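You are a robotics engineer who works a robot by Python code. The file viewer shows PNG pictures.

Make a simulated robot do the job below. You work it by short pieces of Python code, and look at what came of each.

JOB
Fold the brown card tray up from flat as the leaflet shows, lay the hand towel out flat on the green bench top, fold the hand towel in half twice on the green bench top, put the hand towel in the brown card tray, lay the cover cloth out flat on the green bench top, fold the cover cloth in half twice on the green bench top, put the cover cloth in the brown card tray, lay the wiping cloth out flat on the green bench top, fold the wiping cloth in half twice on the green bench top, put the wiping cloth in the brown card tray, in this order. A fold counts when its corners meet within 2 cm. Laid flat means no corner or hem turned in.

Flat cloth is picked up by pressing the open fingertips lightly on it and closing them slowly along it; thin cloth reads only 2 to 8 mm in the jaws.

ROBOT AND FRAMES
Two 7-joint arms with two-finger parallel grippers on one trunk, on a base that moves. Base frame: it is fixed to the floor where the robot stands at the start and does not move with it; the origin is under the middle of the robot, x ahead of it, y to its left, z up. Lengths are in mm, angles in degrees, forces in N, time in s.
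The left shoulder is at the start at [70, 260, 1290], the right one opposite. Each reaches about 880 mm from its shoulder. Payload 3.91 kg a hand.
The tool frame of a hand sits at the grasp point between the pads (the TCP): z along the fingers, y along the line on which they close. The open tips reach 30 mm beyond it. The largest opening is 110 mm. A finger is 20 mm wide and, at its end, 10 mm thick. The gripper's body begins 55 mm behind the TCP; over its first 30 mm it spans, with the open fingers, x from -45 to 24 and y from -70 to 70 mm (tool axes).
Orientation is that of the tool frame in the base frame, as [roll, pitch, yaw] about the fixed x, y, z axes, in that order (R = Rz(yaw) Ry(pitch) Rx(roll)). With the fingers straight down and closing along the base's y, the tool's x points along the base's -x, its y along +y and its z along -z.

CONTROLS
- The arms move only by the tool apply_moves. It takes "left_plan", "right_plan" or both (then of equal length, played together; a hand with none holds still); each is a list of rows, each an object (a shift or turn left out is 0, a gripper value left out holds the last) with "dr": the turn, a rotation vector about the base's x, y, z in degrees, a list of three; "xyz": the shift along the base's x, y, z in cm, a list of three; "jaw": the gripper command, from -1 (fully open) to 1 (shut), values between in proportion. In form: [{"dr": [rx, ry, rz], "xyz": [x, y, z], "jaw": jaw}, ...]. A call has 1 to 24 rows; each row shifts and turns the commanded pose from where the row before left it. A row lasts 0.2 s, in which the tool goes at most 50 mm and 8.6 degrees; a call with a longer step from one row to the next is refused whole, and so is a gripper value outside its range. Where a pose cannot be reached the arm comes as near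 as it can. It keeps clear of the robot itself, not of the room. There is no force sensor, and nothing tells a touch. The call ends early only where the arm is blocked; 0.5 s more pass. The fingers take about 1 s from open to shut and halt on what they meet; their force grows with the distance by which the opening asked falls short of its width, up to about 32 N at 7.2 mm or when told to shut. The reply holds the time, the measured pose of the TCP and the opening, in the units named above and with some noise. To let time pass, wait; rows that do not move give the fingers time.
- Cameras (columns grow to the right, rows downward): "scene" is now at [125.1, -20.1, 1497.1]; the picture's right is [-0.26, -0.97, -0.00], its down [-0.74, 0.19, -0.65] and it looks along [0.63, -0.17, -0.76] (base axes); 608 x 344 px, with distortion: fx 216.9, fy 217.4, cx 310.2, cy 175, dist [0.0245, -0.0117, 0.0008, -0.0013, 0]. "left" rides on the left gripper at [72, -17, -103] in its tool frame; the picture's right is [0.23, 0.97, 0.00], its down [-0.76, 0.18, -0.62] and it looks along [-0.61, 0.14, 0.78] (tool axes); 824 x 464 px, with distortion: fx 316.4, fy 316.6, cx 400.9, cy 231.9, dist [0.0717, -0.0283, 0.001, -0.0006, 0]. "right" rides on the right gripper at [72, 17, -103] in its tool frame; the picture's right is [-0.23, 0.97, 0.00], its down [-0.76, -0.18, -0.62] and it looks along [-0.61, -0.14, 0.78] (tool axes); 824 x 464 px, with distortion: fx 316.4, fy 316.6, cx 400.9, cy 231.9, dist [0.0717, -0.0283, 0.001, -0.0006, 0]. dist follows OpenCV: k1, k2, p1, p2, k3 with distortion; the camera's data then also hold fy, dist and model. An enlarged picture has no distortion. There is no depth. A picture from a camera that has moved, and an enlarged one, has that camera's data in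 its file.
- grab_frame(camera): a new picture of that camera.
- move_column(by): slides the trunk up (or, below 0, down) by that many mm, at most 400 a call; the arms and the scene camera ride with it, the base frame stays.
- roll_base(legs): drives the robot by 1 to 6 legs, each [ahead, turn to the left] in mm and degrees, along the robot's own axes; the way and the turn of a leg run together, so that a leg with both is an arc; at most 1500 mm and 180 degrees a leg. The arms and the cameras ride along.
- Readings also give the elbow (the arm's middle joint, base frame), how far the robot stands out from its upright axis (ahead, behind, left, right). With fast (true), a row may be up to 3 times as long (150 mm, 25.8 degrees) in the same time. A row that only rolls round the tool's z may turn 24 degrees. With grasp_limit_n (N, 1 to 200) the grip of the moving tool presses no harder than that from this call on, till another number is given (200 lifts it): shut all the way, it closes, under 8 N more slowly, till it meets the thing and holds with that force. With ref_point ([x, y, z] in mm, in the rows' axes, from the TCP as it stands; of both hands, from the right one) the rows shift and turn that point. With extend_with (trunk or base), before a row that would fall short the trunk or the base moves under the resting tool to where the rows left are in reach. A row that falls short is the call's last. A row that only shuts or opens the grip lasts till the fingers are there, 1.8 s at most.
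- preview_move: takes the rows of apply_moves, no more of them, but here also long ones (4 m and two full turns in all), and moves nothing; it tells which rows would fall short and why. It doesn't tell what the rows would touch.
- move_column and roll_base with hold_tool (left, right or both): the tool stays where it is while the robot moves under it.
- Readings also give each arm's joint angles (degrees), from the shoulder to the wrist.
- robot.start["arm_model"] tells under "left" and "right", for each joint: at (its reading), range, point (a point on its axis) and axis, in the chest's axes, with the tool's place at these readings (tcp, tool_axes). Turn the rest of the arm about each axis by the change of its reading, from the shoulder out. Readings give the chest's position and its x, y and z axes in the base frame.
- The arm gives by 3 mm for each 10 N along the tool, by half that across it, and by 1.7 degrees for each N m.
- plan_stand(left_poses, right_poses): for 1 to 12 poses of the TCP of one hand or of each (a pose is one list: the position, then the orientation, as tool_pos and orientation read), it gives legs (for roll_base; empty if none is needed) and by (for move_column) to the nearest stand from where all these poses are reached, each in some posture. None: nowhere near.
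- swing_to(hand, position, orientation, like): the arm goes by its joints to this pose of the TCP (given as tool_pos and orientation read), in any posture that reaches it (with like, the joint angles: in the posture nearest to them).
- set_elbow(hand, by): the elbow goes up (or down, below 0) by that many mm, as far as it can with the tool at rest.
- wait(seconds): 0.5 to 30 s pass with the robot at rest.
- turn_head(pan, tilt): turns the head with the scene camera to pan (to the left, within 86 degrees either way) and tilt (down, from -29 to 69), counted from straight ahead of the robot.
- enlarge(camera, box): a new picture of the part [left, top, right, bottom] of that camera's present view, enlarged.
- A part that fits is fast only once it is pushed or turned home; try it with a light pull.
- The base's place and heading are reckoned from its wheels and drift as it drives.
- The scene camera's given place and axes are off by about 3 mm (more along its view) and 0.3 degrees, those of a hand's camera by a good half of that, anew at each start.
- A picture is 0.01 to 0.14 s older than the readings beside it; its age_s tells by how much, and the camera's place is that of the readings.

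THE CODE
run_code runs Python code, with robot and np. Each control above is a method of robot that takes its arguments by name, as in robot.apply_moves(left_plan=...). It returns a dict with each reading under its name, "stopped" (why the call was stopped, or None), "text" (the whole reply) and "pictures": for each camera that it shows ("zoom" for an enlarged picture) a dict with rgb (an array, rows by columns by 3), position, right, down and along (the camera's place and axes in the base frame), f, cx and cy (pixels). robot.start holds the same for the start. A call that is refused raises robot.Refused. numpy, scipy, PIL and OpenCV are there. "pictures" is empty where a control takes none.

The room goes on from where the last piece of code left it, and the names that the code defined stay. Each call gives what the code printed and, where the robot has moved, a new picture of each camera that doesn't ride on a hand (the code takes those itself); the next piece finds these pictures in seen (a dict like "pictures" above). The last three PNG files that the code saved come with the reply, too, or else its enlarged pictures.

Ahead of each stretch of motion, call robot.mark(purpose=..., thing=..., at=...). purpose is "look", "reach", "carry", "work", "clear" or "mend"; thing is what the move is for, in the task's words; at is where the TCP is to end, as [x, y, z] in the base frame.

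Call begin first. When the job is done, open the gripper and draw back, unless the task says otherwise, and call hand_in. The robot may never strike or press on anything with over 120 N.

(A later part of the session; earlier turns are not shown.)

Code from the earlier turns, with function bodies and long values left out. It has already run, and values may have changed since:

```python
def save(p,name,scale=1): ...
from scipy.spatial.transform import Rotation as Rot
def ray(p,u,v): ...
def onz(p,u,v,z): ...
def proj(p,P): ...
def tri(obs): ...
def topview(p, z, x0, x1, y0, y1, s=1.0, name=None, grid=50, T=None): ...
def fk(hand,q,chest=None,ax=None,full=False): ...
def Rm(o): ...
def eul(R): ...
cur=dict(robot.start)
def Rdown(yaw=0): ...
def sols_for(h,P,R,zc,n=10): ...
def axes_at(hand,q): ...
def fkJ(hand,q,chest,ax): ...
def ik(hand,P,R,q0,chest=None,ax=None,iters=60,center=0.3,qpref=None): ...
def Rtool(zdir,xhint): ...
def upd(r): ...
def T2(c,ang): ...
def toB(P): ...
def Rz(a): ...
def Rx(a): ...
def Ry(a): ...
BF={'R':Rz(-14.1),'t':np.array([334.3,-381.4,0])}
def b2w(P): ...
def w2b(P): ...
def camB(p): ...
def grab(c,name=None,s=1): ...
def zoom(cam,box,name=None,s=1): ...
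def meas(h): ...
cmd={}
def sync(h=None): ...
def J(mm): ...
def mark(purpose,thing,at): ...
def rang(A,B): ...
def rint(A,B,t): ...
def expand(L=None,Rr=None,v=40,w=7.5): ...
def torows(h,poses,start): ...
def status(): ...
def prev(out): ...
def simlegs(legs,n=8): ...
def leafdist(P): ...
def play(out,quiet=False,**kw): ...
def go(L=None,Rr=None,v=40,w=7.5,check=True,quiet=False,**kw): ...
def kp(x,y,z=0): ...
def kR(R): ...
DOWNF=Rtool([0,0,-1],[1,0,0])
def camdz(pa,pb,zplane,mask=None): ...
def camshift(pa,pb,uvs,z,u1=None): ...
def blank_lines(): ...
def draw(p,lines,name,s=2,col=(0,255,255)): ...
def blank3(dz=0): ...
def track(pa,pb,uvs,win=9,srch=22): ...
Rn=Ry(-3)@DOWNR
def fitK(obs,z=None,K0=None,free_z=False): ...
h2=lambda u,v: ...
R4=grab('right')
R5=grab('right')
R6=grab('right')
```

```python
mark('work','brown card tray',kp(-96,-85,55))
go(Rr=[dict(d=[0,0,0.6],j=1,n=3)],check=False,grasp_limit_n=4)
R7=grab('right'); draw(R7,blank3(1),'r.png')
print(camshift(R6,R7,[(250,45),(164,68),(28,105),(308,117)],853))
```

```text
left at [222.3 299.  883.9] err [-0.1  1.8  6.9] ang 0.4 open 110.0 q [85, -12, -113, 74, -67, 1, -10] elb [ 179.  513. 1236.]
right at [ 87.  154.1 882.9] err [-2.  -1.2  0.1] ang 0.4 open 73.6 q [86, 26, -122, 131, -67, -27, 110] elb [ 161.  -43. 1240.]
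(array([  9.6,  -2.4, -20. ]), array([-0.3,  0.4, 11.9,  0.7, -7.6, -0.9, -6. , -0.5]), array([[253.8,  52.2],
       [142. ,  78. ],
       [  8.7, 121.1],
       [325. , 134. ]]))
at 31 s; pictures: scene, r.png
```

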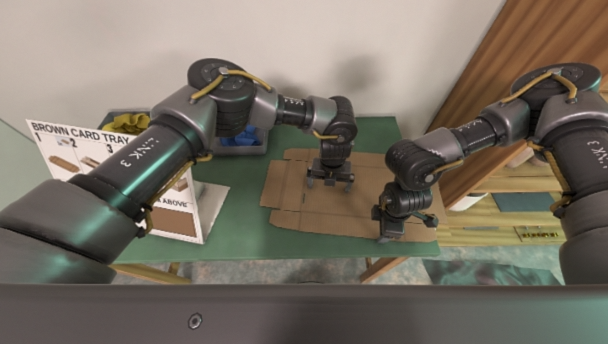

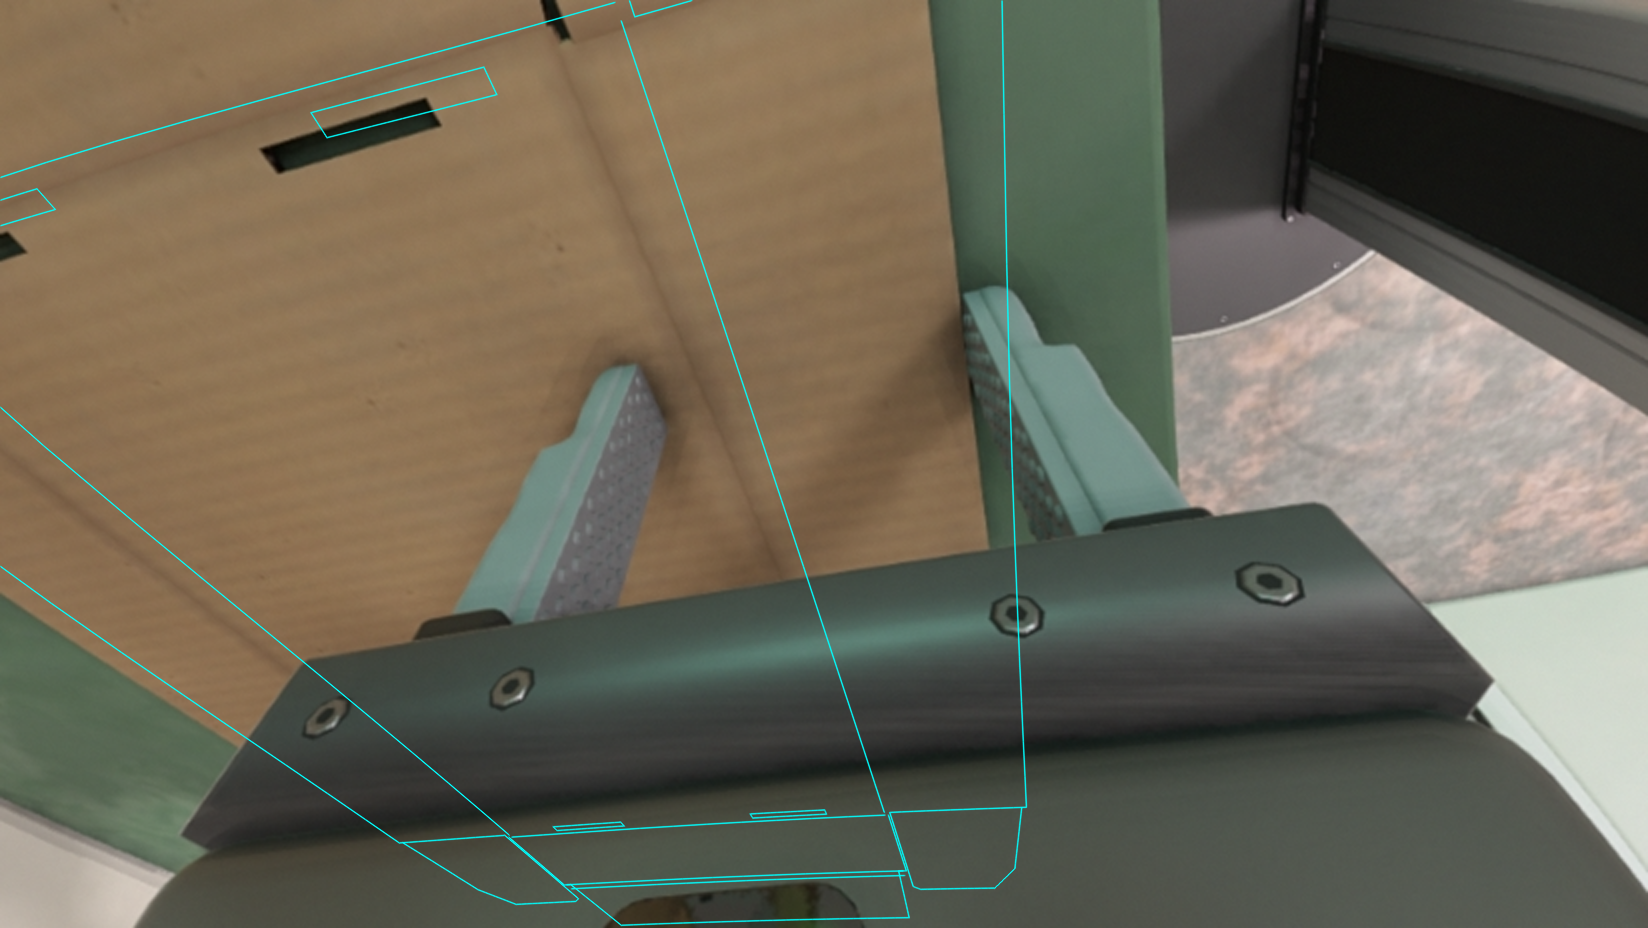

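```python
p0=cmd['right'][0].copy(); inw=Rz(-6)@np.array([1,0,0.])
def arc(p0,inw,r,t0,t1,n):
    return [dict(p=p0+inw*r*(np.cos(np.radians(t0))-np.cos(np.radians(t)))+np.array([0,0,r*(np.sin(np.radians(t))-np.sin(np.radians(t0)))])) for t in np.linspace(t0,t1,n+1)[1:]]
go(Rr=arc(p0,inw,63,0,35,6),check=False)
R8=grab('right','r.png')
zs=zoom('scene',[245,125,455,275],'c.png',2)
```

```text
left at [222.3 298.9 883.9] err [-0.1  1.7  6.9] ang 0.4 open 110.0 q [85, -12, -113, 74, -68, 1, -10] elb [ 182.  510. 1240.]
right at [100.7 154.3 918.8] err [ 0.4  0.1 -0.1] ang 0.3 open 53.5 q [91, 26, -119, 134, -69, -22, 111] elb [ 159.  -48. 1276.]
at 35 s; pictures: scene, r.png, c.png
```

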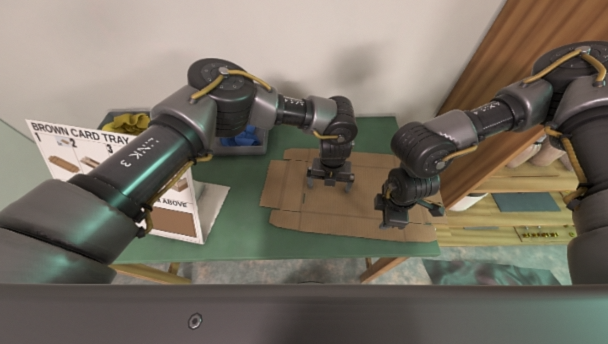

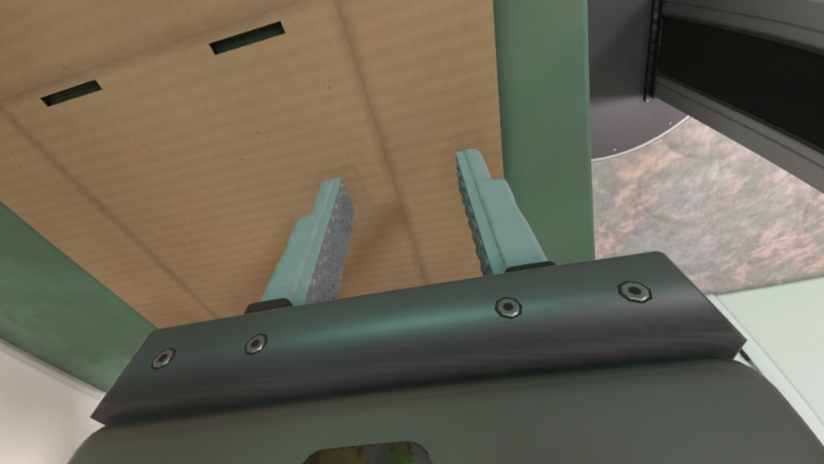

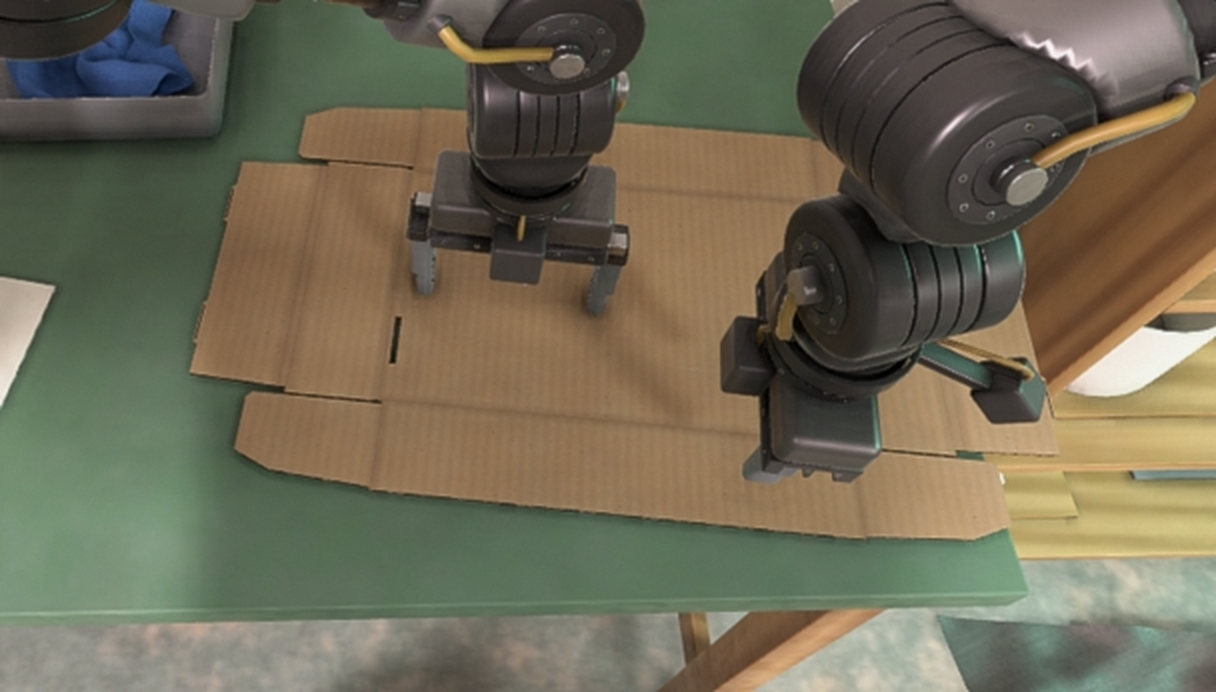

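```python
o_s=[(zs,h2(191,373),(-90.5,288)),(zs,h2(242,162),(90.5,288)),(zs,h2(381,401),(-98,154.5)),(zs,h2(370,487),(-159,154.5)),(zs,h2(863,537),(-159,-154.5)),(zs,h2(1057,453),(-90.5,-288)),(zs,h2(396,339),(-51,151)),(zs,h2(413,168),(98,154.5))]
Ks=fitK(o_s,free_z=True)
def chestB(dz=0,du=0,dv=0): return w2b(cur['chest position'])+[du,dv,dz], (np.array(cur['chest axes'])@BF['R']).tolist()
def ikB(h,P,R,q0=None,dz=0,du=0,dv=0,**kw):
    c,a=chestB(dz,du,dv); q,e=ik(h,np.array(P,float),R,cur[h+'_joint angles'] if q0 is None else q0,c,a,**kw)
    return q,e,fk(h,q,c,a,True)[2]
def shovel(C,n_h,tau,xh,op=110,dep=18):
    """lower pad touches C; n_h horizontal pushing direction; tilt tau"""
    n_h=np.array(n_h,float); t=np.radians(tau); zd=n_h*np.sin(t)+np.array([0,0,-np.cos(t)]); n=n_h*np.cos(t)+np.array([0,0,np.sin(t)])
    R=Rtool(zd,xh); return np.array(C,float)-(30-dep)*zd+op/2*n,R
for dz in(0,60,120):
  for C,tau in[((-28,135,852),35),((0,135,897),35),((60,135,905),25)]:
    P,R=shovel(C,[1,0,0],tau,[0,-1,0]); q,e,pts=ikB('right',P,R,dz=dz); print(dz,P,q.round(),round(e,1),pts[3],pts[5])
```

```text
fit [219.7 222.5  -6.6 853.5] res [0.9 0.3 0.9 1.2 0.3 0.4 0.4 0.2]
0 [ 10.2 135.  893.4] [  34.   49.  -96.  144.  -28. -101.   31.] 44.6 [ -42.5 -165.  1059. ] [ -84.6  134.1 1024.2]
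0 [ 38.2 135.  938.4] [  43.   52. -101.  144.   -4. -102.   10.] 85.9 [ -21.9 -176.7 1089.6] [ -39.7  130.9 1048.7]
0 [104.8 135.  939.1] [  98.    8. -143.  144.  -70.  -55.  136.] 25.6 [ 187.8   61.7 1313.9] [  36.2  139.5 1104.6]
60 [ 10.2 135.  893.4] [ 34.  44. -98. 139. -53. -98.  57.] 0.0 [ -30.5 -139.6 1099.1] [ -98.8  135.  1049. ]
60 [ 38.2 135.  938.4] [ 37.  49. -96. 144. -26. -95.  29.] 5.0 [ -30.8 -165.6 1127.7] [ -69.1  134.9 1091.3]
60 [104.8 135.  939.1] [  85.   17. -137.  138.  -74.  -60.  124.] 0.0 [ 175.5    9.3 1290.9] [  24.4  135.  1111.3]
120 [ 10.2 135.  893.4] [  45.   32. -119.  126.  -66.  -96.   90.] 0.0 [  35.7  -78.1 1157.2] [ -98.9  135.  1049. ]
120 [ 38.2 135.  938.4] [  40.   42. -101.  134.  -57.  -93.   64.] 0.0 [  -2.1 -129.3 1169.1] [ -70.8  135.  1094. ]
120 [104.8 135.  939.1] [  66.   32. -116.  127.  -71.  -65.   93.] 0.0 [ 109.   -77.5 1252.7] [  24.4  135.  1111.3]
at 35 s; pictures: none, as the robot has not moved
```

```python
for du in(-100,-150):
 for dz in(0,60):
  print('du',du,'dz',dz)
  for C,tau in[((-28,150,852),35),((0,150,897),35),((70,150,895),25)]:
    P,R=shovel(C,[1,0,0],tau,[0,-1,0]); q,e,pts=ikB('right',P,R,dz=dz,du=du); print('  R',P,q.round(),round(e,1),pts[3])
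  q,e,pts=ikB('left',[130,310,880],DOWNF,dz=dz,du=du); print('  L',q.round(),round(e,1),pts[3])
```

```text
du -100 dz 0
  R [ 10.2 150.  893.4] [ 103.  -23. -147.  144.  -51.  -71.  169.] 236.2 [  53.4  262.1 1332.9]
  R [ 38.2 150.  938.4] [  95.   -7. -147.  144.  -84.  -63.  166.] 46.0 [  86.8  162.2 1292.4]
  R [114.8 150.  929.1] [  89.   30. -116.  125.  -69.  -40.   92.] 0.0 [  51.7  -64.2 1267.2]
  L [  83.  -10. -111.   73.  -69.   -0.   -5.] 0.0 [  82.2  523.5 1230.9]
du -100 dz 60
  R [ 10.2 150.  893.4] [  78.   -8. -147.  130.  -84.  -70.  170.] 120.3 [  70.9  169.3 1239.5]
  R [ 38.2 150.  938.4] [  85.    1. -147.  134.  -84.  -67.  150.] 7.1 [  87.1  105.3 1287.4]
  R [114.8 150.  929.1] [  76.   32. -108.  117.  -67.  -47.   79.] 0.0 [  31.2  -79.  1251.1]
  L [  73.  -11. -107.   63.  -70.   -8.  -15.] 0.0 [  66.5  518.9 1229.7]
du -150 dz 0
  R [ 10.2 150.  893.4] [  88.   12. -138.  133.  -77.  -64.  128.] 0.0 [  33.4   36.9 1245.5]
  R [ 38.2 150.  938.4] [  94.   18. -131.  135.  -73.  -56.  118.] 0.0 [  27.     0.8 1292.2]
  R [114.8 150.  929.1] [  87.   31. -109.  114.  -67.  -36.   79.] 0.0 [  -4.1  -73.7 1254.1]
  L [  82.  -13. -110.   57.  -70.    4.  -17.] 0.0 [  25.9  506.3 1223.7]
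du -150 dz 60
  R [ 10.2 150.  893.4] [ 55.  36. -98. 123. -70. -73.  75.] 0.0 [ -76.6  -97.2 1156.3]
  R [ 38.2 150.  938.4] [  78.   28. -119.  126.  -72.  -63.   98.] 0.0 [  -3.4  -52.  1256.4]
  R [114.8 150.  929.1] [  73.   33. -101.  107.  -64.  -43.   67.] 0.0 [ -22.3  -80.7 1242.9]
  L [  72.  -15. -105.   43.  -71.   -5.  -30.] 0.0 [   5.6  491.4 1225.9]
at 35 s; pictures: none, as the robot has not moved
```

```python
mark('carry','brown card tray',cmd['left'][0]+[-120,0,0])
def roll(legs,**kw):
    c0=np.array(cur['chest position']); A0=np.array(cur['chest axes']).T
    r=upd(robot.roll_base(legs=legs,**kw)); print(r['stopped'],r['robot x, y, heading'],w2b(cur['chest position']))
    return r
zl=cmd['left'][0][2]
roll([[-120,0]])
sync(); cmd['left'][0][2]=zl
status()
zs=zoom('scene',[235,115,445,265],'c.png',2)
```

```text
None [60.6, 67.7, -14.8] [-377.   368.3 1284.4]
left at [ 97.  300.4 882.1] err [0.  0.  5.1] ang 0.0 open 109.9 q [84, -12, -113, 74, -68, 1, -10] elb [  58.  513. 1239.]
right at [-24.2 156.8 918.7] err [0. 0. 0.] ang 0.0 open 15.1 q [91, 26, -119, 134, -69, -22, 112] elb [  39.  -46. 1277.]
at 38 s; pictures: scene, c.png
```

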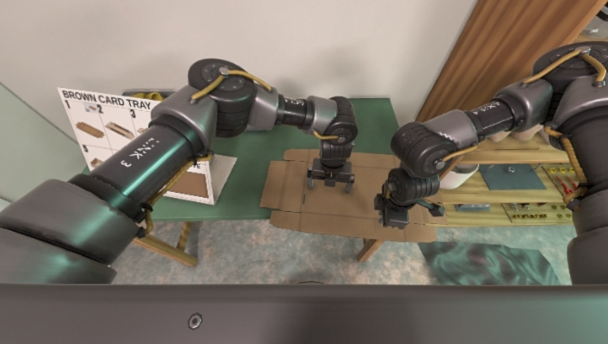

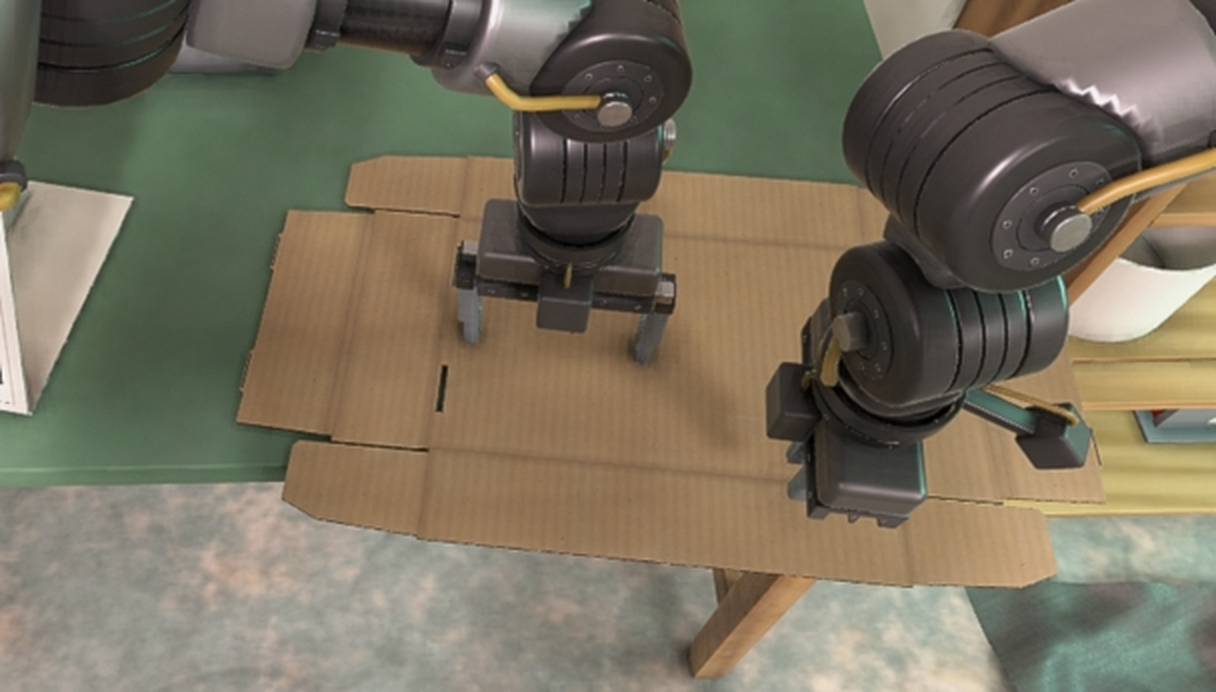

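```python
o_s=[(zs,h2(237,422),(-90.5,288)),(zs,h2(288,210),(90.5,288)),(zs,h2(427,451),(-98,154.5)),(zs,h2(416,537),(-159,154.5)),(zs,h2(912,585),(-159,-154.5)),(zs,h2(1103,503),(-90.5,-288)),(zs,h2(442,388),(-51,151)),(zs,h2(459,216),(98,154.5))]
Ks=fitK(o_s,free_z=True)
K={'a':Ks['a'],'c':np.array([Ks['c'][0]+42,Ks['c'][1],852.6])}
nh=Rz(K['a'])@[1,0,0]; xh=Rz(K['a'])@[0,-1,0]
P1,Rs=shovel(kp(-159-8,-75,32),nh,30,xh,op=80)
mark('reach','brown card tray',P1)
go(L=[dict(d=[42,0,0],v=12)],Rr=[dict(p=P1,R=Rs,j=J(80))],grasp_limit_n=200)
zs=zoom('scene',[235,105,445,255]); draw(zs,blank3(1),'c.png',2)
R9=grab('right'); draw(R9,blank3(1),'r.png')
```

```text
fit [ 94.  224.8  -6.6 854.1] res [0.9 0.2 1.3 1.  1.6 1.1 0.3 0.2]
left at [139.4 300.3 883.4] err [ 0.4 -0.1  6.4] ang 0.1 open 110.0 q [85, -14, -115, 63, -66, 6, -18] elb [  51.  501. 1237.]
right at [ -8.1 165.9 915.7] err [ 2.1 -0.4  0.7] ang 0.6 open 80.0 q [93, -8, -147, 142, -83, -54, 166] elb [  65.  172. 1274.]
at 40 s; pictures: scene, c.png, r.png
```

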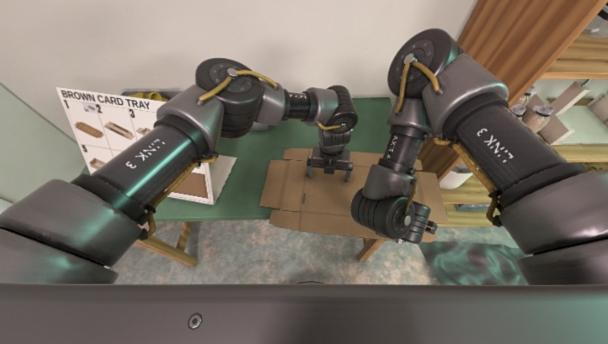

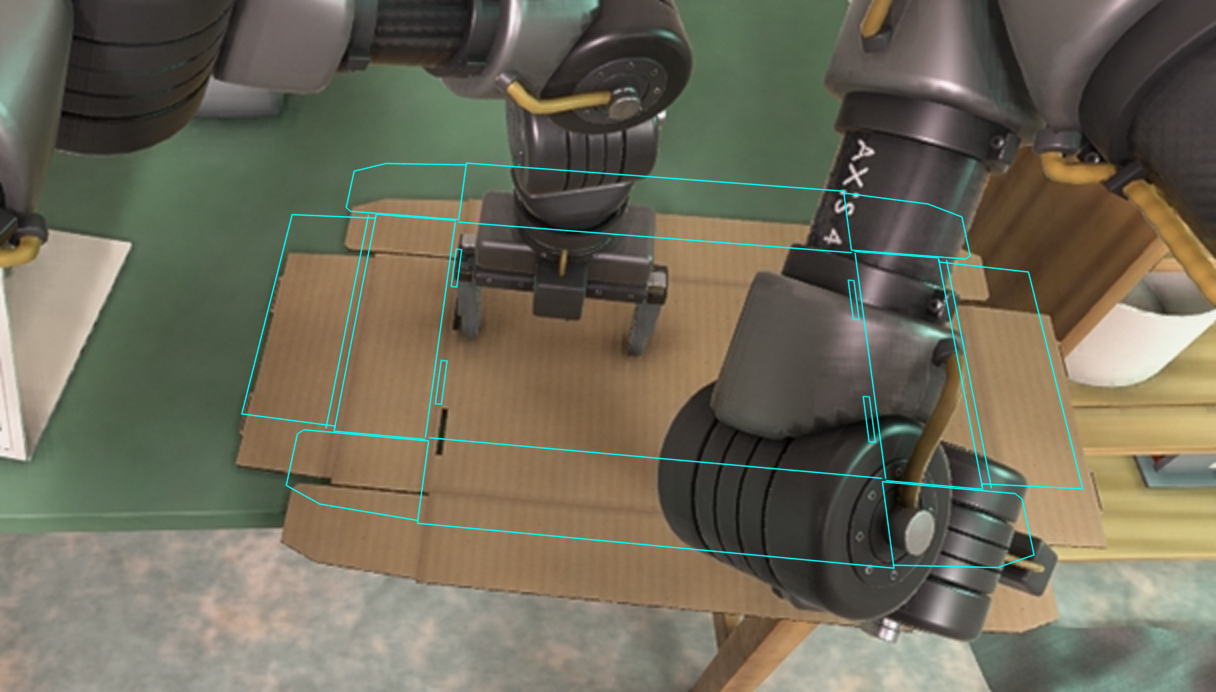

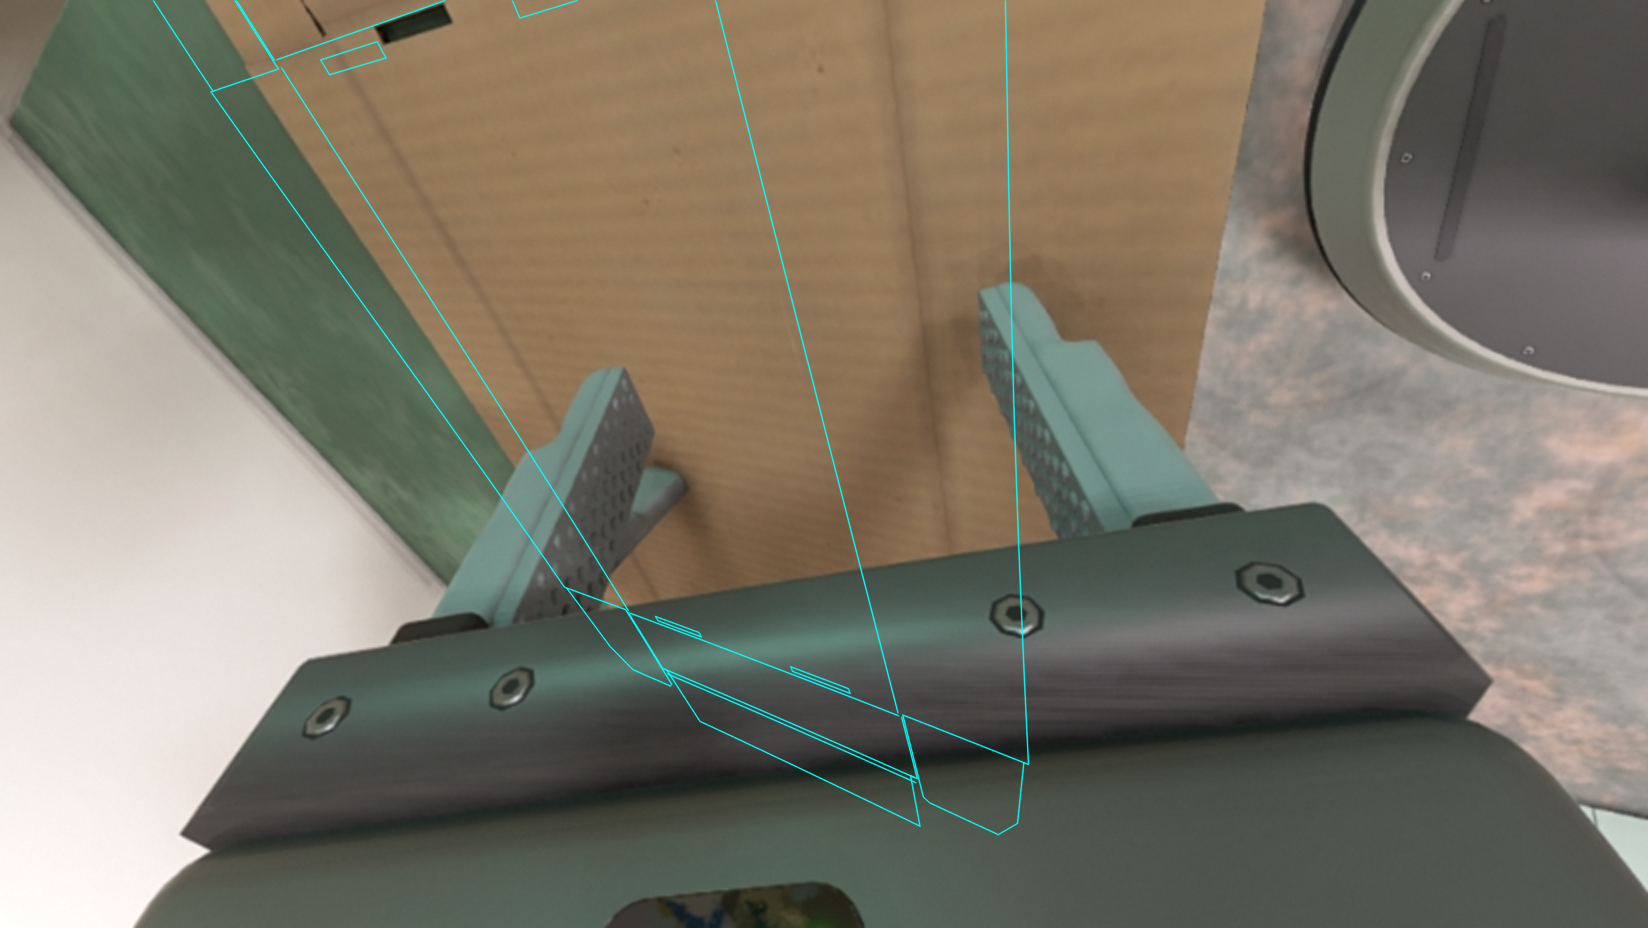

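```python
K={'a':Ks['a'],'c':np.array([Ks['c'][0],Ks['c'][1],852.6])}
def wallpt(th,r=63,y=-75,side=-1): return kp(side*(96+r*np.cos(np.radians(th))),y,r*np.sin(np.radians(th)))
for dz,du in((135,0),(135,-40),(90,-40)):
  print(dz,du)
  for lean in(0,20):
   q=np.array([60,35,-110,120,-70,-70,80.])
   for th,tau in[(0,28),(45,28),(90,20),(130,15)]:
    P,R=shovel(wallpt(th,y=-60),nh,tau,xh,op=80); n=np.cross(R[:,2],R[:,0]); R=Rot.from_rotvec(n*np.radians(lean)*np.sign(n[0])).as_matrix()@R
    q,e,pts=ikB('right',P,R,q0=q,dz=dz,du=du); print('  R',lean,P,R[:,2].round(2).tolist(),q.round(),round(e,1),pts[3])
  q,e,pts=ikB('left',kp(0,85,25),kR(DOWNF),dz=dz,du=du); print('  L',q.round(),round(e,1),pts[3])
```

```text
135 0
  R 0 [-41.4 180.2 882. ] [0.47, -0.05, -0.88] [ 37.  34. -95. 115. -47. -81.  56.] 0.0 [-113.9  -81.9 1153.4]
  R 0 [-23.1 178.  926.5] [0.47, -0.05, -0.88] [  9.  33. -51. 122. -40. -87.  13.] 0.0 [-242.6  -78.3 1093.6]
  R 0 [ 24.9 172.4 940.6] [0.34, -0.04, -0.94] [ -4.   9. -17. 118. -22. -93. -43.] 0.0 [-310.2   57.9 1042.2]
  R 0 [ 67.2 167.5 922.8] [0.26, -0.03, -0.97] [  1.   4. -14. 108. -11. -94. -59.] 0.0 [-271.7   85.3 1041.7]
  R 20 [-41.4 180.2 882. ] [0.48, 0.29, -0.83] [ 22.  47. -88. 116.   9. -52.  -5.] 0.0 [-209.4 -151.  1157.9]
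  R 20 [-23.1 178.  926.5] [0.48, 0.29, -0.83] [ 19.  48. -73. 123.  -9. -56.   3.] 0.0 [-216.5 -158.9 1163.1]
  R 20 [ 24.9 172.4 940.6] [0.36, 0.3, -0.88] [ 33.  46. -70. 117. -45. -47.  36.] 0.0 [-148.1 -147.6 1187. ]
  R 20 [ 67.2 167.5 922.8] [0.28, 0.31, -0.91] [ 40.  43. -72. 106. -49. -37.  38.] 0.0 [-114.7 -131.8 1196.2]
  L [ 59. -13. -95.  43. -69. -22. -42.] 0.0 [   4.   503.5 1229.8]
135 -40
  R 0 [-41.4 180.2 882. ] [0.47, -0.05, -0.88] [ 39.  33. -91. 111. -47. -76.  51.] 0.0 [-144.6  -80.  1159.2]
  R 0 [-23.1 178.  926.5] [0.47, -0.05, -0.88] [  8.  27. -41. 117. -43. -85.   6.] 0.0 [-283.3  -51.  1079.5]
  R 0 [ 24.9 172.4 940.6] [0.34, -0.04, -0.94] [  1.   5. -12. 112. -30. -93. -42.] 0.0 [-315.5   80.1 1041.6]
  R 0 [ 67.2 167.5 922.8] [0.26, -0.03, -0.97] [  7.   2. -10. 101. -21. -93. -54.] 0.0 [-273.6   98.2 1047. ]
  R 20 [-41.4 180.2 882. ] [0.48, 0.29, -0.83] [ 27.  46. -86. 112.  -2. -50.   4.] 0.0 [-220.5 -145.2 1165.1]
  R 20 [-23.1 178.  926.5] [0.48, 0.29, -0.83] [ 25.  47. -72. 118. -20. -53.  12.] 0.0 [-225.4 -151.  1168.4]
  R 20 [ 24.9 172.4 940.6] [0.36, 0.3, -0.88] [ 38.  44. -70. 111. -47. -43.  36.] 0.0 [-165.3 -136.7 1192.5]
  R 20 [ 67.2 167.5 922.8] [0.28, 0.31, -0.91] [ 44.  40. -73.  99. -50. -32.  36.] 0.0 [-132.6 -117.8 1202.4]
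  L [  61.  -23. -105.   19.  -64.   -6.  -51.] 0.0 [ -52.3  448.3 1249.1]
90 -40
  R 0 [-41.4 180.2 882. ] [0.47, -0.05, -0.88] [  67.   16. -124.  118.  -78.  -64.  117.] 0.0 [ -17.6   19.8 1211.9]
  R 0 [-23.1 178.  926.5] [0.47, -0.05, -0.88] [  78.   12. -131.  124.  -77.  -57.  126.] 0.0 [  11.9   45.8 1276.4]
  R 0 [ 24.9 172.4 940.6] [0.34, -0.04, -0.94] [  78.   25. -115.  116.  -70.  -43.   97.] 0.0 [  -7.4  -31.5 1285.1]
  R 0 [ 67.2 167.5 922.8] [0.26, -0.03, -0.97] [  74.   27. -107.  104.  -67.  -35.   79.] 0.0 [ -19.3  -46.3 1266. ]
  R 20 [-41.4 180.2 882. ] [0.48, 0.29, -0.83] [ 31.  48. -85. 120. -10. -55.  12.] 0.0 [-210.3 -157.9 1139. ]
  R 20 [-23.1 178.  926.5] [0.48, 0.29, -0.83] [ 32.  48. -73. 125. -34. -57.  28.] 0.0 [-199.1 -158.4 1146.7]
  R 20 [ 24.9 172.4 940.6] [0.36, 0.3, -0.88] [ 49.  45. -78. 118. -53. -42.  50.] 0.0 [-132.2 -145.6 1190.8]
  R 20 [ 67.2 167.5 922.8] [0.28, 0.31, -0.91] [ 54.  42. -80. 106. -53. -31.  47.] 0.0 [-108.6 -129.8 1199.6]
  L [  67.  -16. -100.   39.  -70.  -11.  -41.] 0.0 [ -19.1  489.6 1227.2]
at 40 s; pictures: none, as the robot has not moved
```

```python
def shovel2(C,n_h,tau,xh,lean=0,toward=(0,1,0),op=80,dep=18):
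    n_h=np.array(n_h,float); t=np.radians(tau); zd=n_h*np.sin(t)+np.array([0,0,-np.cos(t)]); n=n_h*np.cos(t)+np.array([0,0,np.sin(t)])
    e=np.cross(n,zd); e=e*np.sign(e@np.array(toward,float)); zd=zd*np.cos(np.radians(lean))+e*np.sin(np.radians(lean))
    xh=np.array(xh,float); xh=xh-n*(xh@n)
    return np.array(C,float)-(30-dep)*zd+op/2*n,Rtool(zd,xh)
P1,Rs=shovel2(kp(-159-10,-65,0),nh,28,xh,20)
mark('mend','brown card tray',P1)
def column(by,**kw):
    r=upd(robot.move_column(by=by,**kw)); print(r['stopped'],r['trunk travel left (down, up)']); return r
column(100); sync()
go(L=[dict(p=kp(0,80,55),R=kR(DOWNF)),dict(p=kp(0,80,23.5),v=10)],Rr=[dict(p=P1+[-5,0,45],R=Rs),dict(p=P1,v=12)])
zs=zoom('scene',[235,125,445,275]); draw(zs,blank3(1),'c.png',2)
R9=grab('right'); draw(R9,blank3(1),'r.png')
```

```text
None [-895.0, 45.0]
PREVIEW: right hand would fall short: row 1, 3 (row 1: joint 3, 5 at its end (1 is at the shoulder); short by 23.0 mm and 5.0 degrees; another posture of the arm reaches the last pose; with extend_with the robot looks for a place from which the rows are in reach)
Traceback (most recent call last):
  File "code40", line 12, in <module>
    go(L=[dict(p=kp(0,80,55),R=kR(DOWNF)),dict(p=kp(0,80,23.5),v=10)],Rr=[dict(p=P1+[-5,0,45],R=Rs),dict(p=P1,v=12)])
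    ~~^^^^^^^^^^^^^^^^^^^^^^^^^^^^^^^^^^^^^^^^^^^^^^^^^^^^^^^^^^^^^^^^^^^^^^^^^^^^^^^^^^^^^^^^^^^^^^^^^^^^^^^^^^^^^^^
  File "code22", line 21, in go
    if 'every row is in reach' not in t or 'short' in t: print('PREVIEW:',t); raise RuntimeError('preview short')
                                                                              ^^^^^^^^^^^^^^^^^^^^^^^^^^^^^^^^^^^
RuntimeError: preview short
at 42 s; pictures: scene
```

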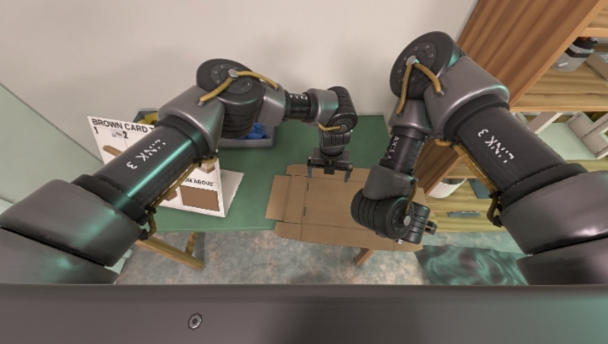

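```python
print(cmd['right'][0],P1)
Lp=[dict(p=kp(0,80,60),R=kR(DOWNF)),dict(p=kp(0,80,38)),dict(p=kp(0,80,23.5),v=10)]
Rp=[dict(p=[-5,172,935],R=Rs),dict(p=P1+[-3,0,35]),dict(p=P1,v=12)]
go(L=Lp,Rr=Rp)
zs=zoom('scene',[235,125,445,275]); draw(zs,blank3(1),'c.png',2)
R9=grab('right'); draw(R9,blank3(1),'r.png')
```

```text
[  -7.8  166.6 1015.1] [-52.1 172.2 881.3]
left at [104.  304.9 882.3] err [0.9 0.6 6.2] ang 0.2 open 109.6 q [73, -15, -118, 58, -61, -2, -20] elb [  31.  496. 1263.]
right at [-52.3 172.7 879.7] err [-0.3  0.4 -1.6] ang 0.3 open 80.0 q [32, 50, -101, 124, 15, -55, -2] elb [-179. -169. 1156.]
at 45 s; pictures: scene, c.png, r.png
```

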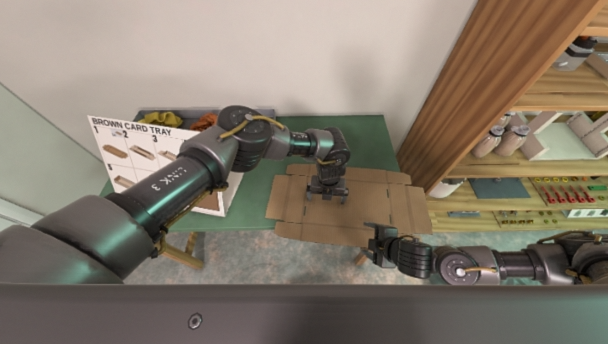

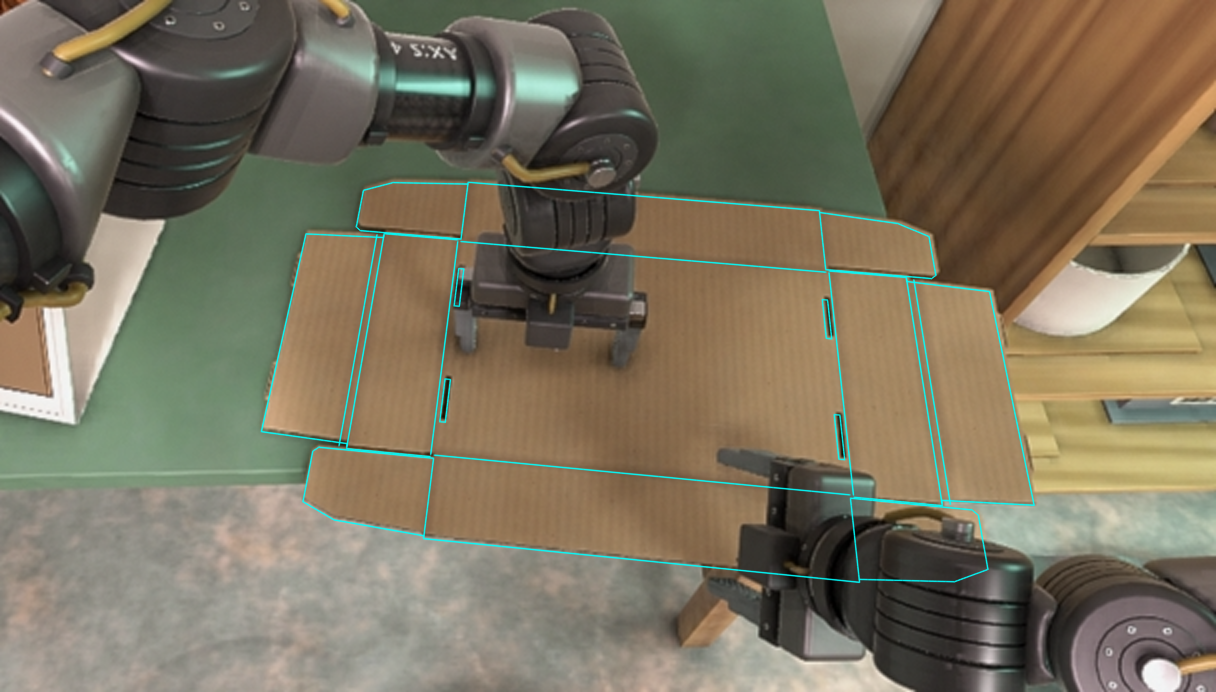

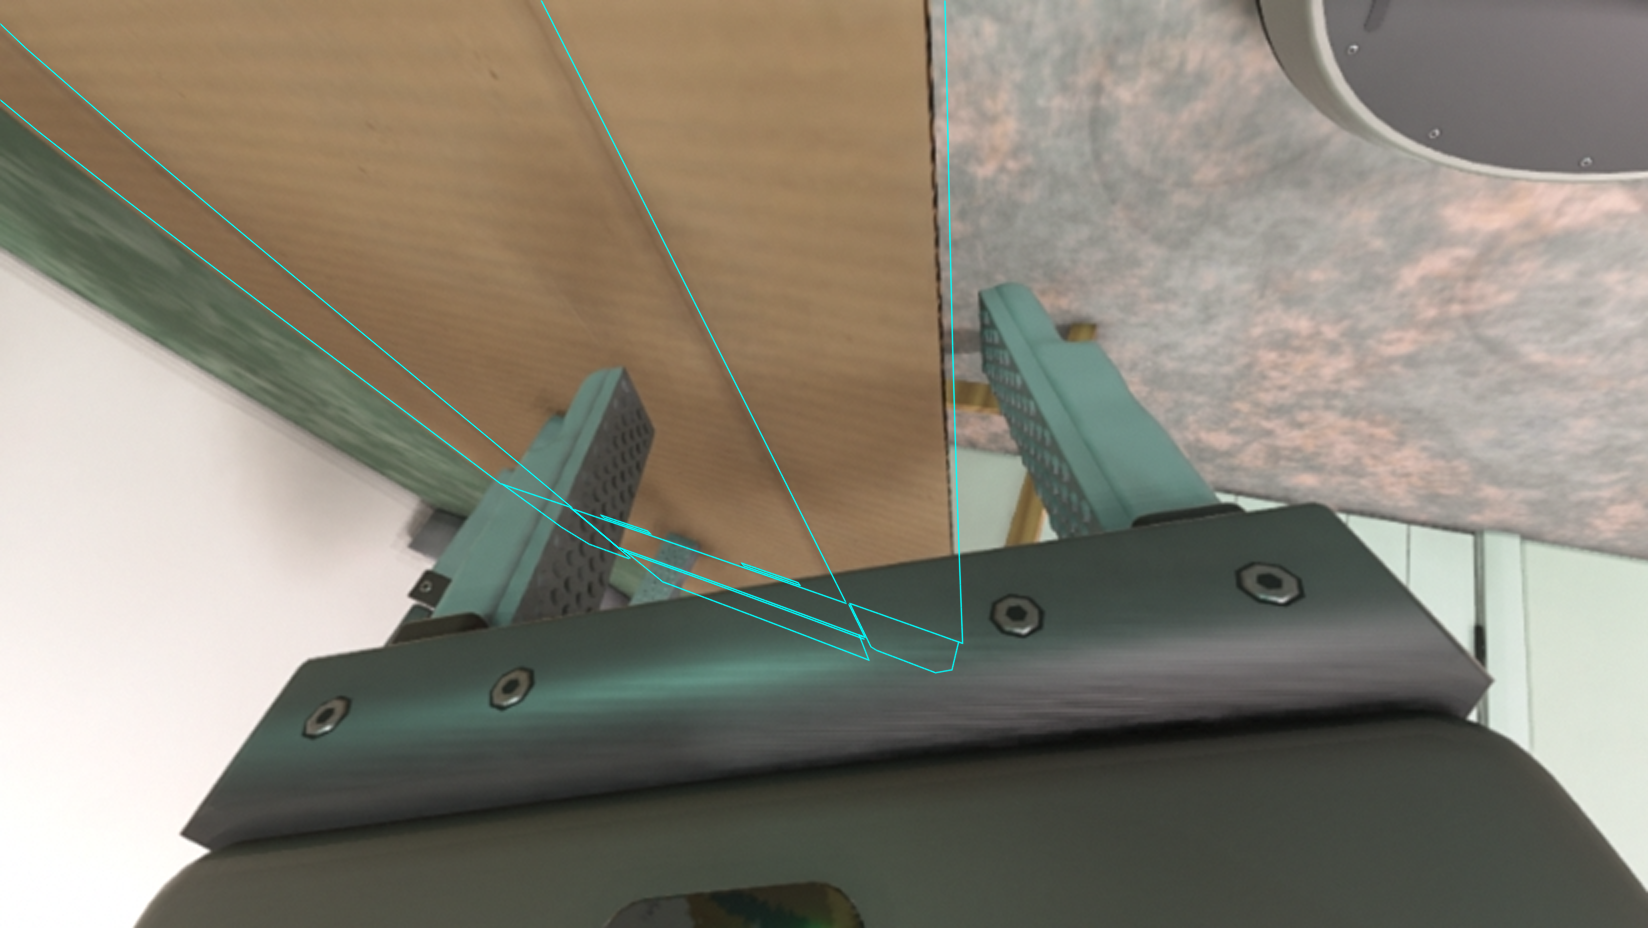

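```python
def wall_sweep(side,y,ths,x0=96,tau=28,lean=20,op=80,rt=44):
    nh=Rz(K['a'])@[-side,0,0]; xh=Rz(K['a'])@[0,-1,0]; out=[]
    for th in ths:
        t=np.radians(th)
        if th<=90-tau:
            dep=np.interp(th,[0,35,62],[22,15,19]); r=62
        else: dep=0; r=rt
        C=kp(side*(x0+r*np.cos(t)),y+(22-dep)*-0.0+(7 if dep==0 else 0),r*np.sin(t))
        P,R=shovel2(C,nh,tau,xh,lean,op=op,dep=dep); out.append(dict(p=P,R=R))
    return out
K['c']=K['c']+nh*1.5
W=wall_sweep(-1,-65,[0,7,14,22,30,40,50,61,75,88,100,110,118,125])
print(np.array([w['p'] for w in W]))
mark('work','brown card tray',W[-1]['p'])
go(Rr=W[:6])
R9=grab('right','r.png')
zs=zoom('scene',[235,125,445,275]); draw(zs,blank3(1),'c.png',2)
```

```text
[[-37.7 171.9 878. ]
 [-38.  171.5 886.7]
 [-37.3 170.9 895.3]
 [-35.4 170.1 904.9]
 [-32.4 169.2 914. ]
 [-26.3 168.5 923.1]
 [-18.  168.  929.5]
 [ -7.5 167.3 934.9]
 [  2.8 166.7 938.8]
 [ 12.6 165.6 940.2]
 [ 21.7 164.5 939.6]
 [ 29.1 163.6 937.6]
 [ 34.7 163.  935.1]
 [ 39.2 162.5 932.3]]
left at [103.6 302.6 882.7] err [ 0.4 -1.7  6.6] ang 0.6 open 109.7 q [72, -15, -118, 57, -61, -2, -19] elb [  32.  493. 1263.]
right at [-26.7 166.4 922. ] err [-0.4 -2.1 -1.1] ang 0.2 open 81.3 q [41, 52, -100, 128, -2, -58, 14] elb [-151. -178. 1189.]
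at 47 s; pictures: scene, r.png, c.png
```

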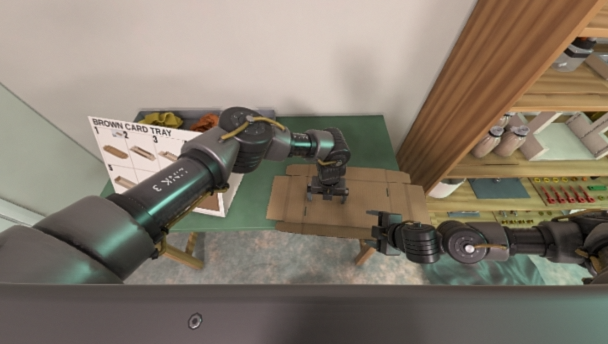

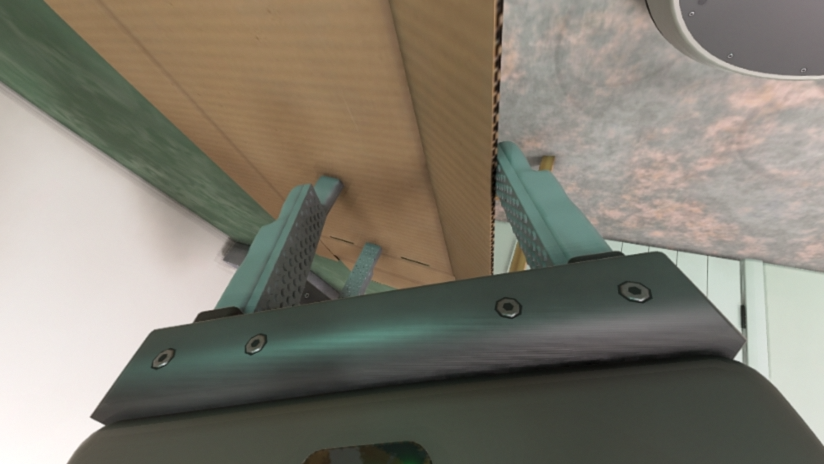

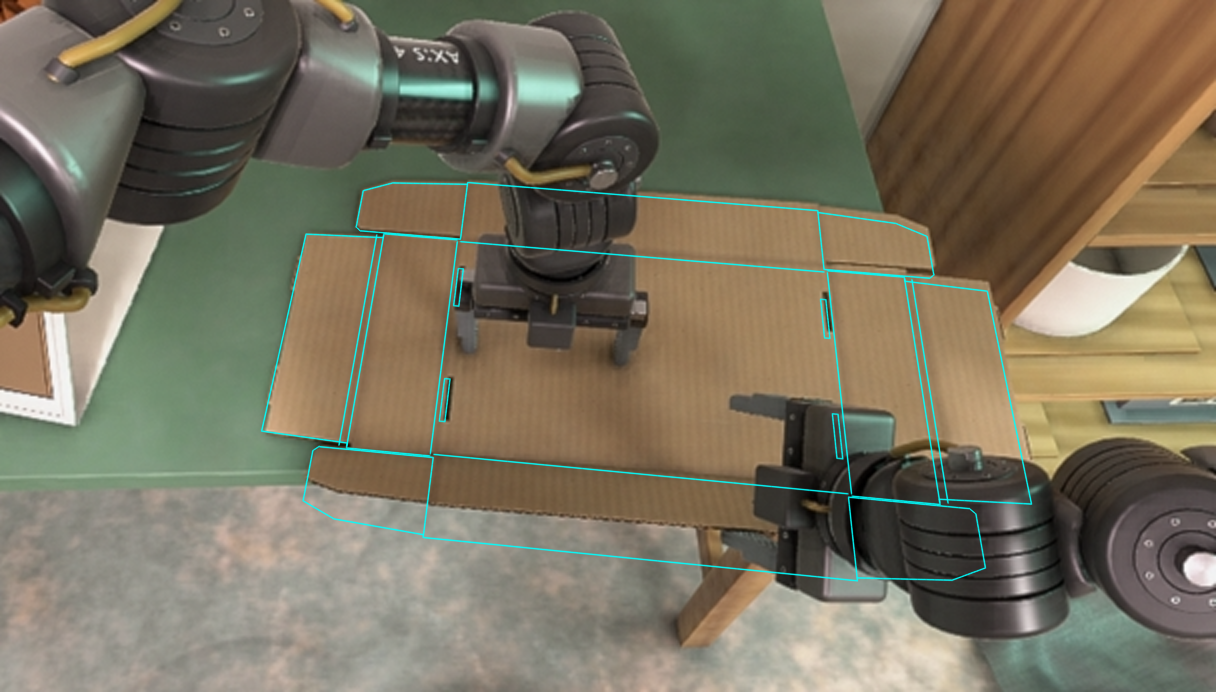

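```python
K['c']=K['c']+nh*2.5
W=wall_sweep(-1,-60,[50,61,75,88,100,110,118,126],rt=49)
go(L=[dict(d=[0,0,-4])]+[{}]*7,Rr=W)
R9=grab('right','r.png')
zs=zoom('scene',[235,125,445,275]); draw(zs,blank3(1),'c.png',2)
```

```text
left at [103.6 302.6 882.6] err [ 0.4 -1.7 10.5] ang 0.9 open 109.7 q [72, -15, -119, 56, -61, -2, -20] elb [  33.  492. 1264.]
right at [ 41.6 166.1 936. ] err [-4.2 -0.6  0.1] ang 0.8 open 81.2 q [55, 49, -100, 121, -24, -49, 36] elb [ -96. -164. 1223.]
at 49 s; pictures: scene, r.png, c.png
```

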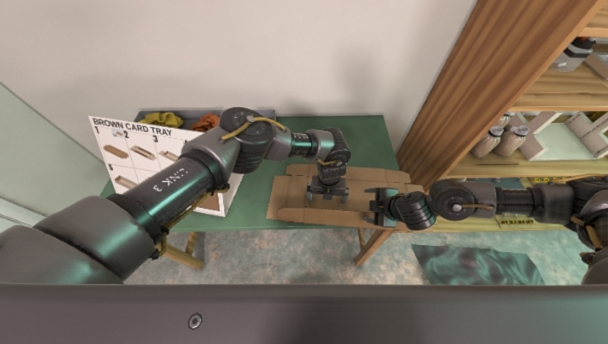

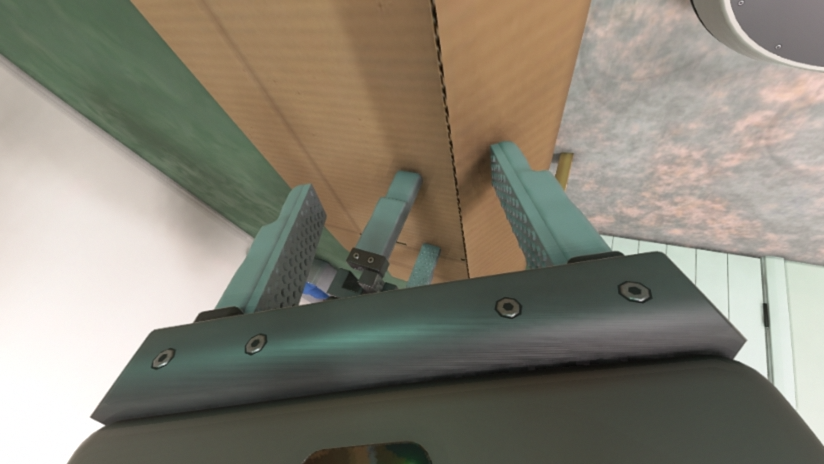

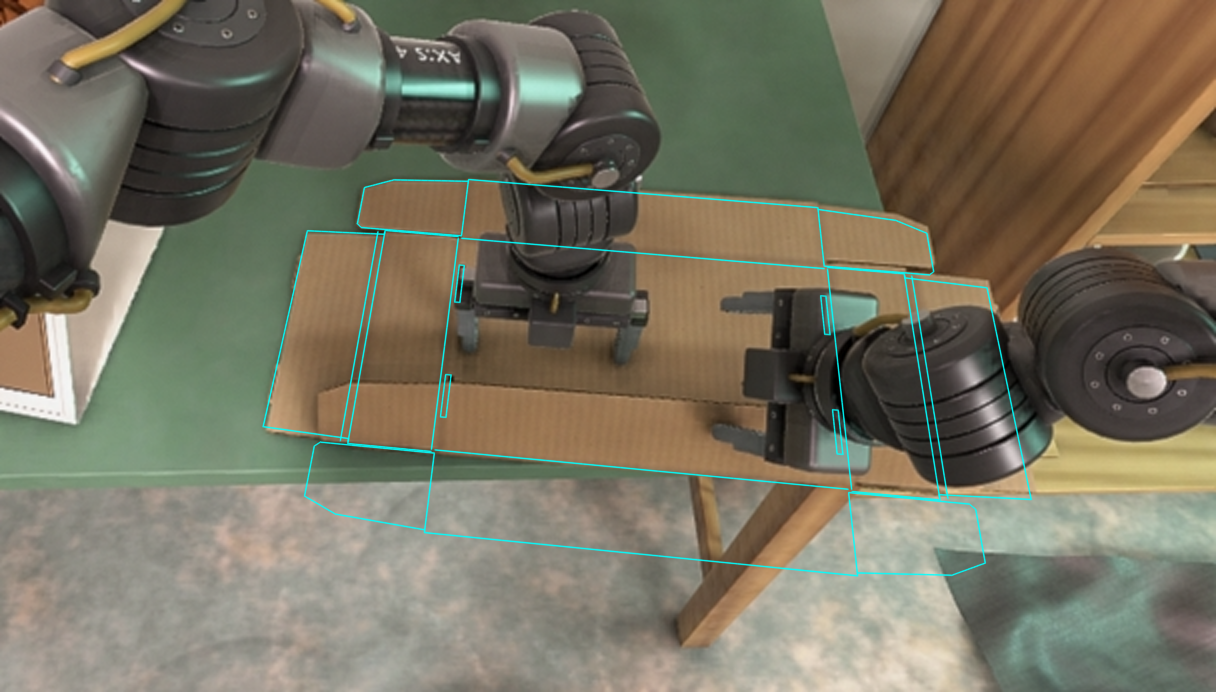

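```python
def Rax(a,deg): return Rot.from_rotvec(np.array(a,float)*np.radians(deg)).as_matrix()
def box_lines(wall={-1:0,1:0},ear=None,flap=None):
    """angles in deg; ear[(sx,sy)], flap[sy]=(a1,a2,a3). returns polylines in bench frame"""
    ear=ear or {}; flap=flap or {}; Ls=[]
    Ls.append([(96,-157,0),(96,157,0),(-96,157,0),(-96,-157,0),(96,-157,0)])
    for sx in(1,-1):
        t=np.radians(wall[sx]); d=np.array([sx*np.cos(t),0,np.sin(t)]); n=np.array([-sx*np.sin(t),0,np.cos(t)]); o=np.array([sx*96,0,0.]); ey=np.array([0,1,0.])
        Ls.append([o+d*s+ey*y for s,y in[(0,-154.5),(63,-154.5),(63,154.5),(0,154.5)]])
        for sy in(1,-1):
            e=np.radians(ear.get((sx,sy),0)); de=ey*sy*np.cos(e)+n*np.sin(e)
            Ls.append([o+ey*sy*154.5+d*s+de*l for s,l in[(2.5,0),(2.5,87.5),(6,91.5),(45,91.5),(56,66.5),(61,0)]])
            Ls.append([(x*sx,y*sy,0) for x,y in[(33,149),(69,149),(69,153.3),(33,153.3),(33,149)]])
    for sy in(1,-1):
        a=np.cumsum(flap.get(sy,(0,0,0))); p=np.array([0,157.*sy,0])
        for ang,l,w0,w1 in zip(a,(64,6,61),(97.5,93.5,93.3),(97.5,93.3,90.5)):
            d=np.array([0,sy*np.cos(np.radians(ang)),np.sin(np.radians(ang))]); q=p+d*l; ex=np.array([1.,0,0])
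            Ls.append([p+ex*w0,q+ex*w1,q-ex*w1,p-ex*w0]); p=q
    return [[kp(*x) for x in Ln] for Ln in Ls]
def onplane(p,uv,P0,n):
    o,d=ray(p,*uv); n=np.array(n,float); return o+d*((np.array(P0)-o)@n)/(d@n)
def toK(P): return Rz(-K['a'])@(np.array(P)-K['c'])
print(toK(onplane(zs,h2(348,383),kp(0,221,0),Rz(K['a'])@[0,1,0])))
W=wall_sweep(-1,-60,[110,95,80,70],rt=49)
go(Rr=W)
R9=grab('right'); draw(R9,box_lines({-1:90,1:0}),'r.png')
zs=zoom('scene',[235,125,445,275]); draw(zs,box_lines({-1:90,1:0}),'c.png',2)
```

```text
[-67.4 221.   43.9]
left at [103.6 302.6 882.6] err [ 0.4 -1.7 10.5] ang 0.8 open 109.7 q [72, -15, -118, 56, -61, -2, -20] elb [  33.  492. 1264.]
right at [  0.2 170.8 943.3] err [-0.4 -1.2  1. ] ang 0.5 open 80.6 q [49, 51, -100, 128, -17, -57, 30] elb [-119. -171. 1206.]
at 50 s; pictures: scene, r.png, c.png
```

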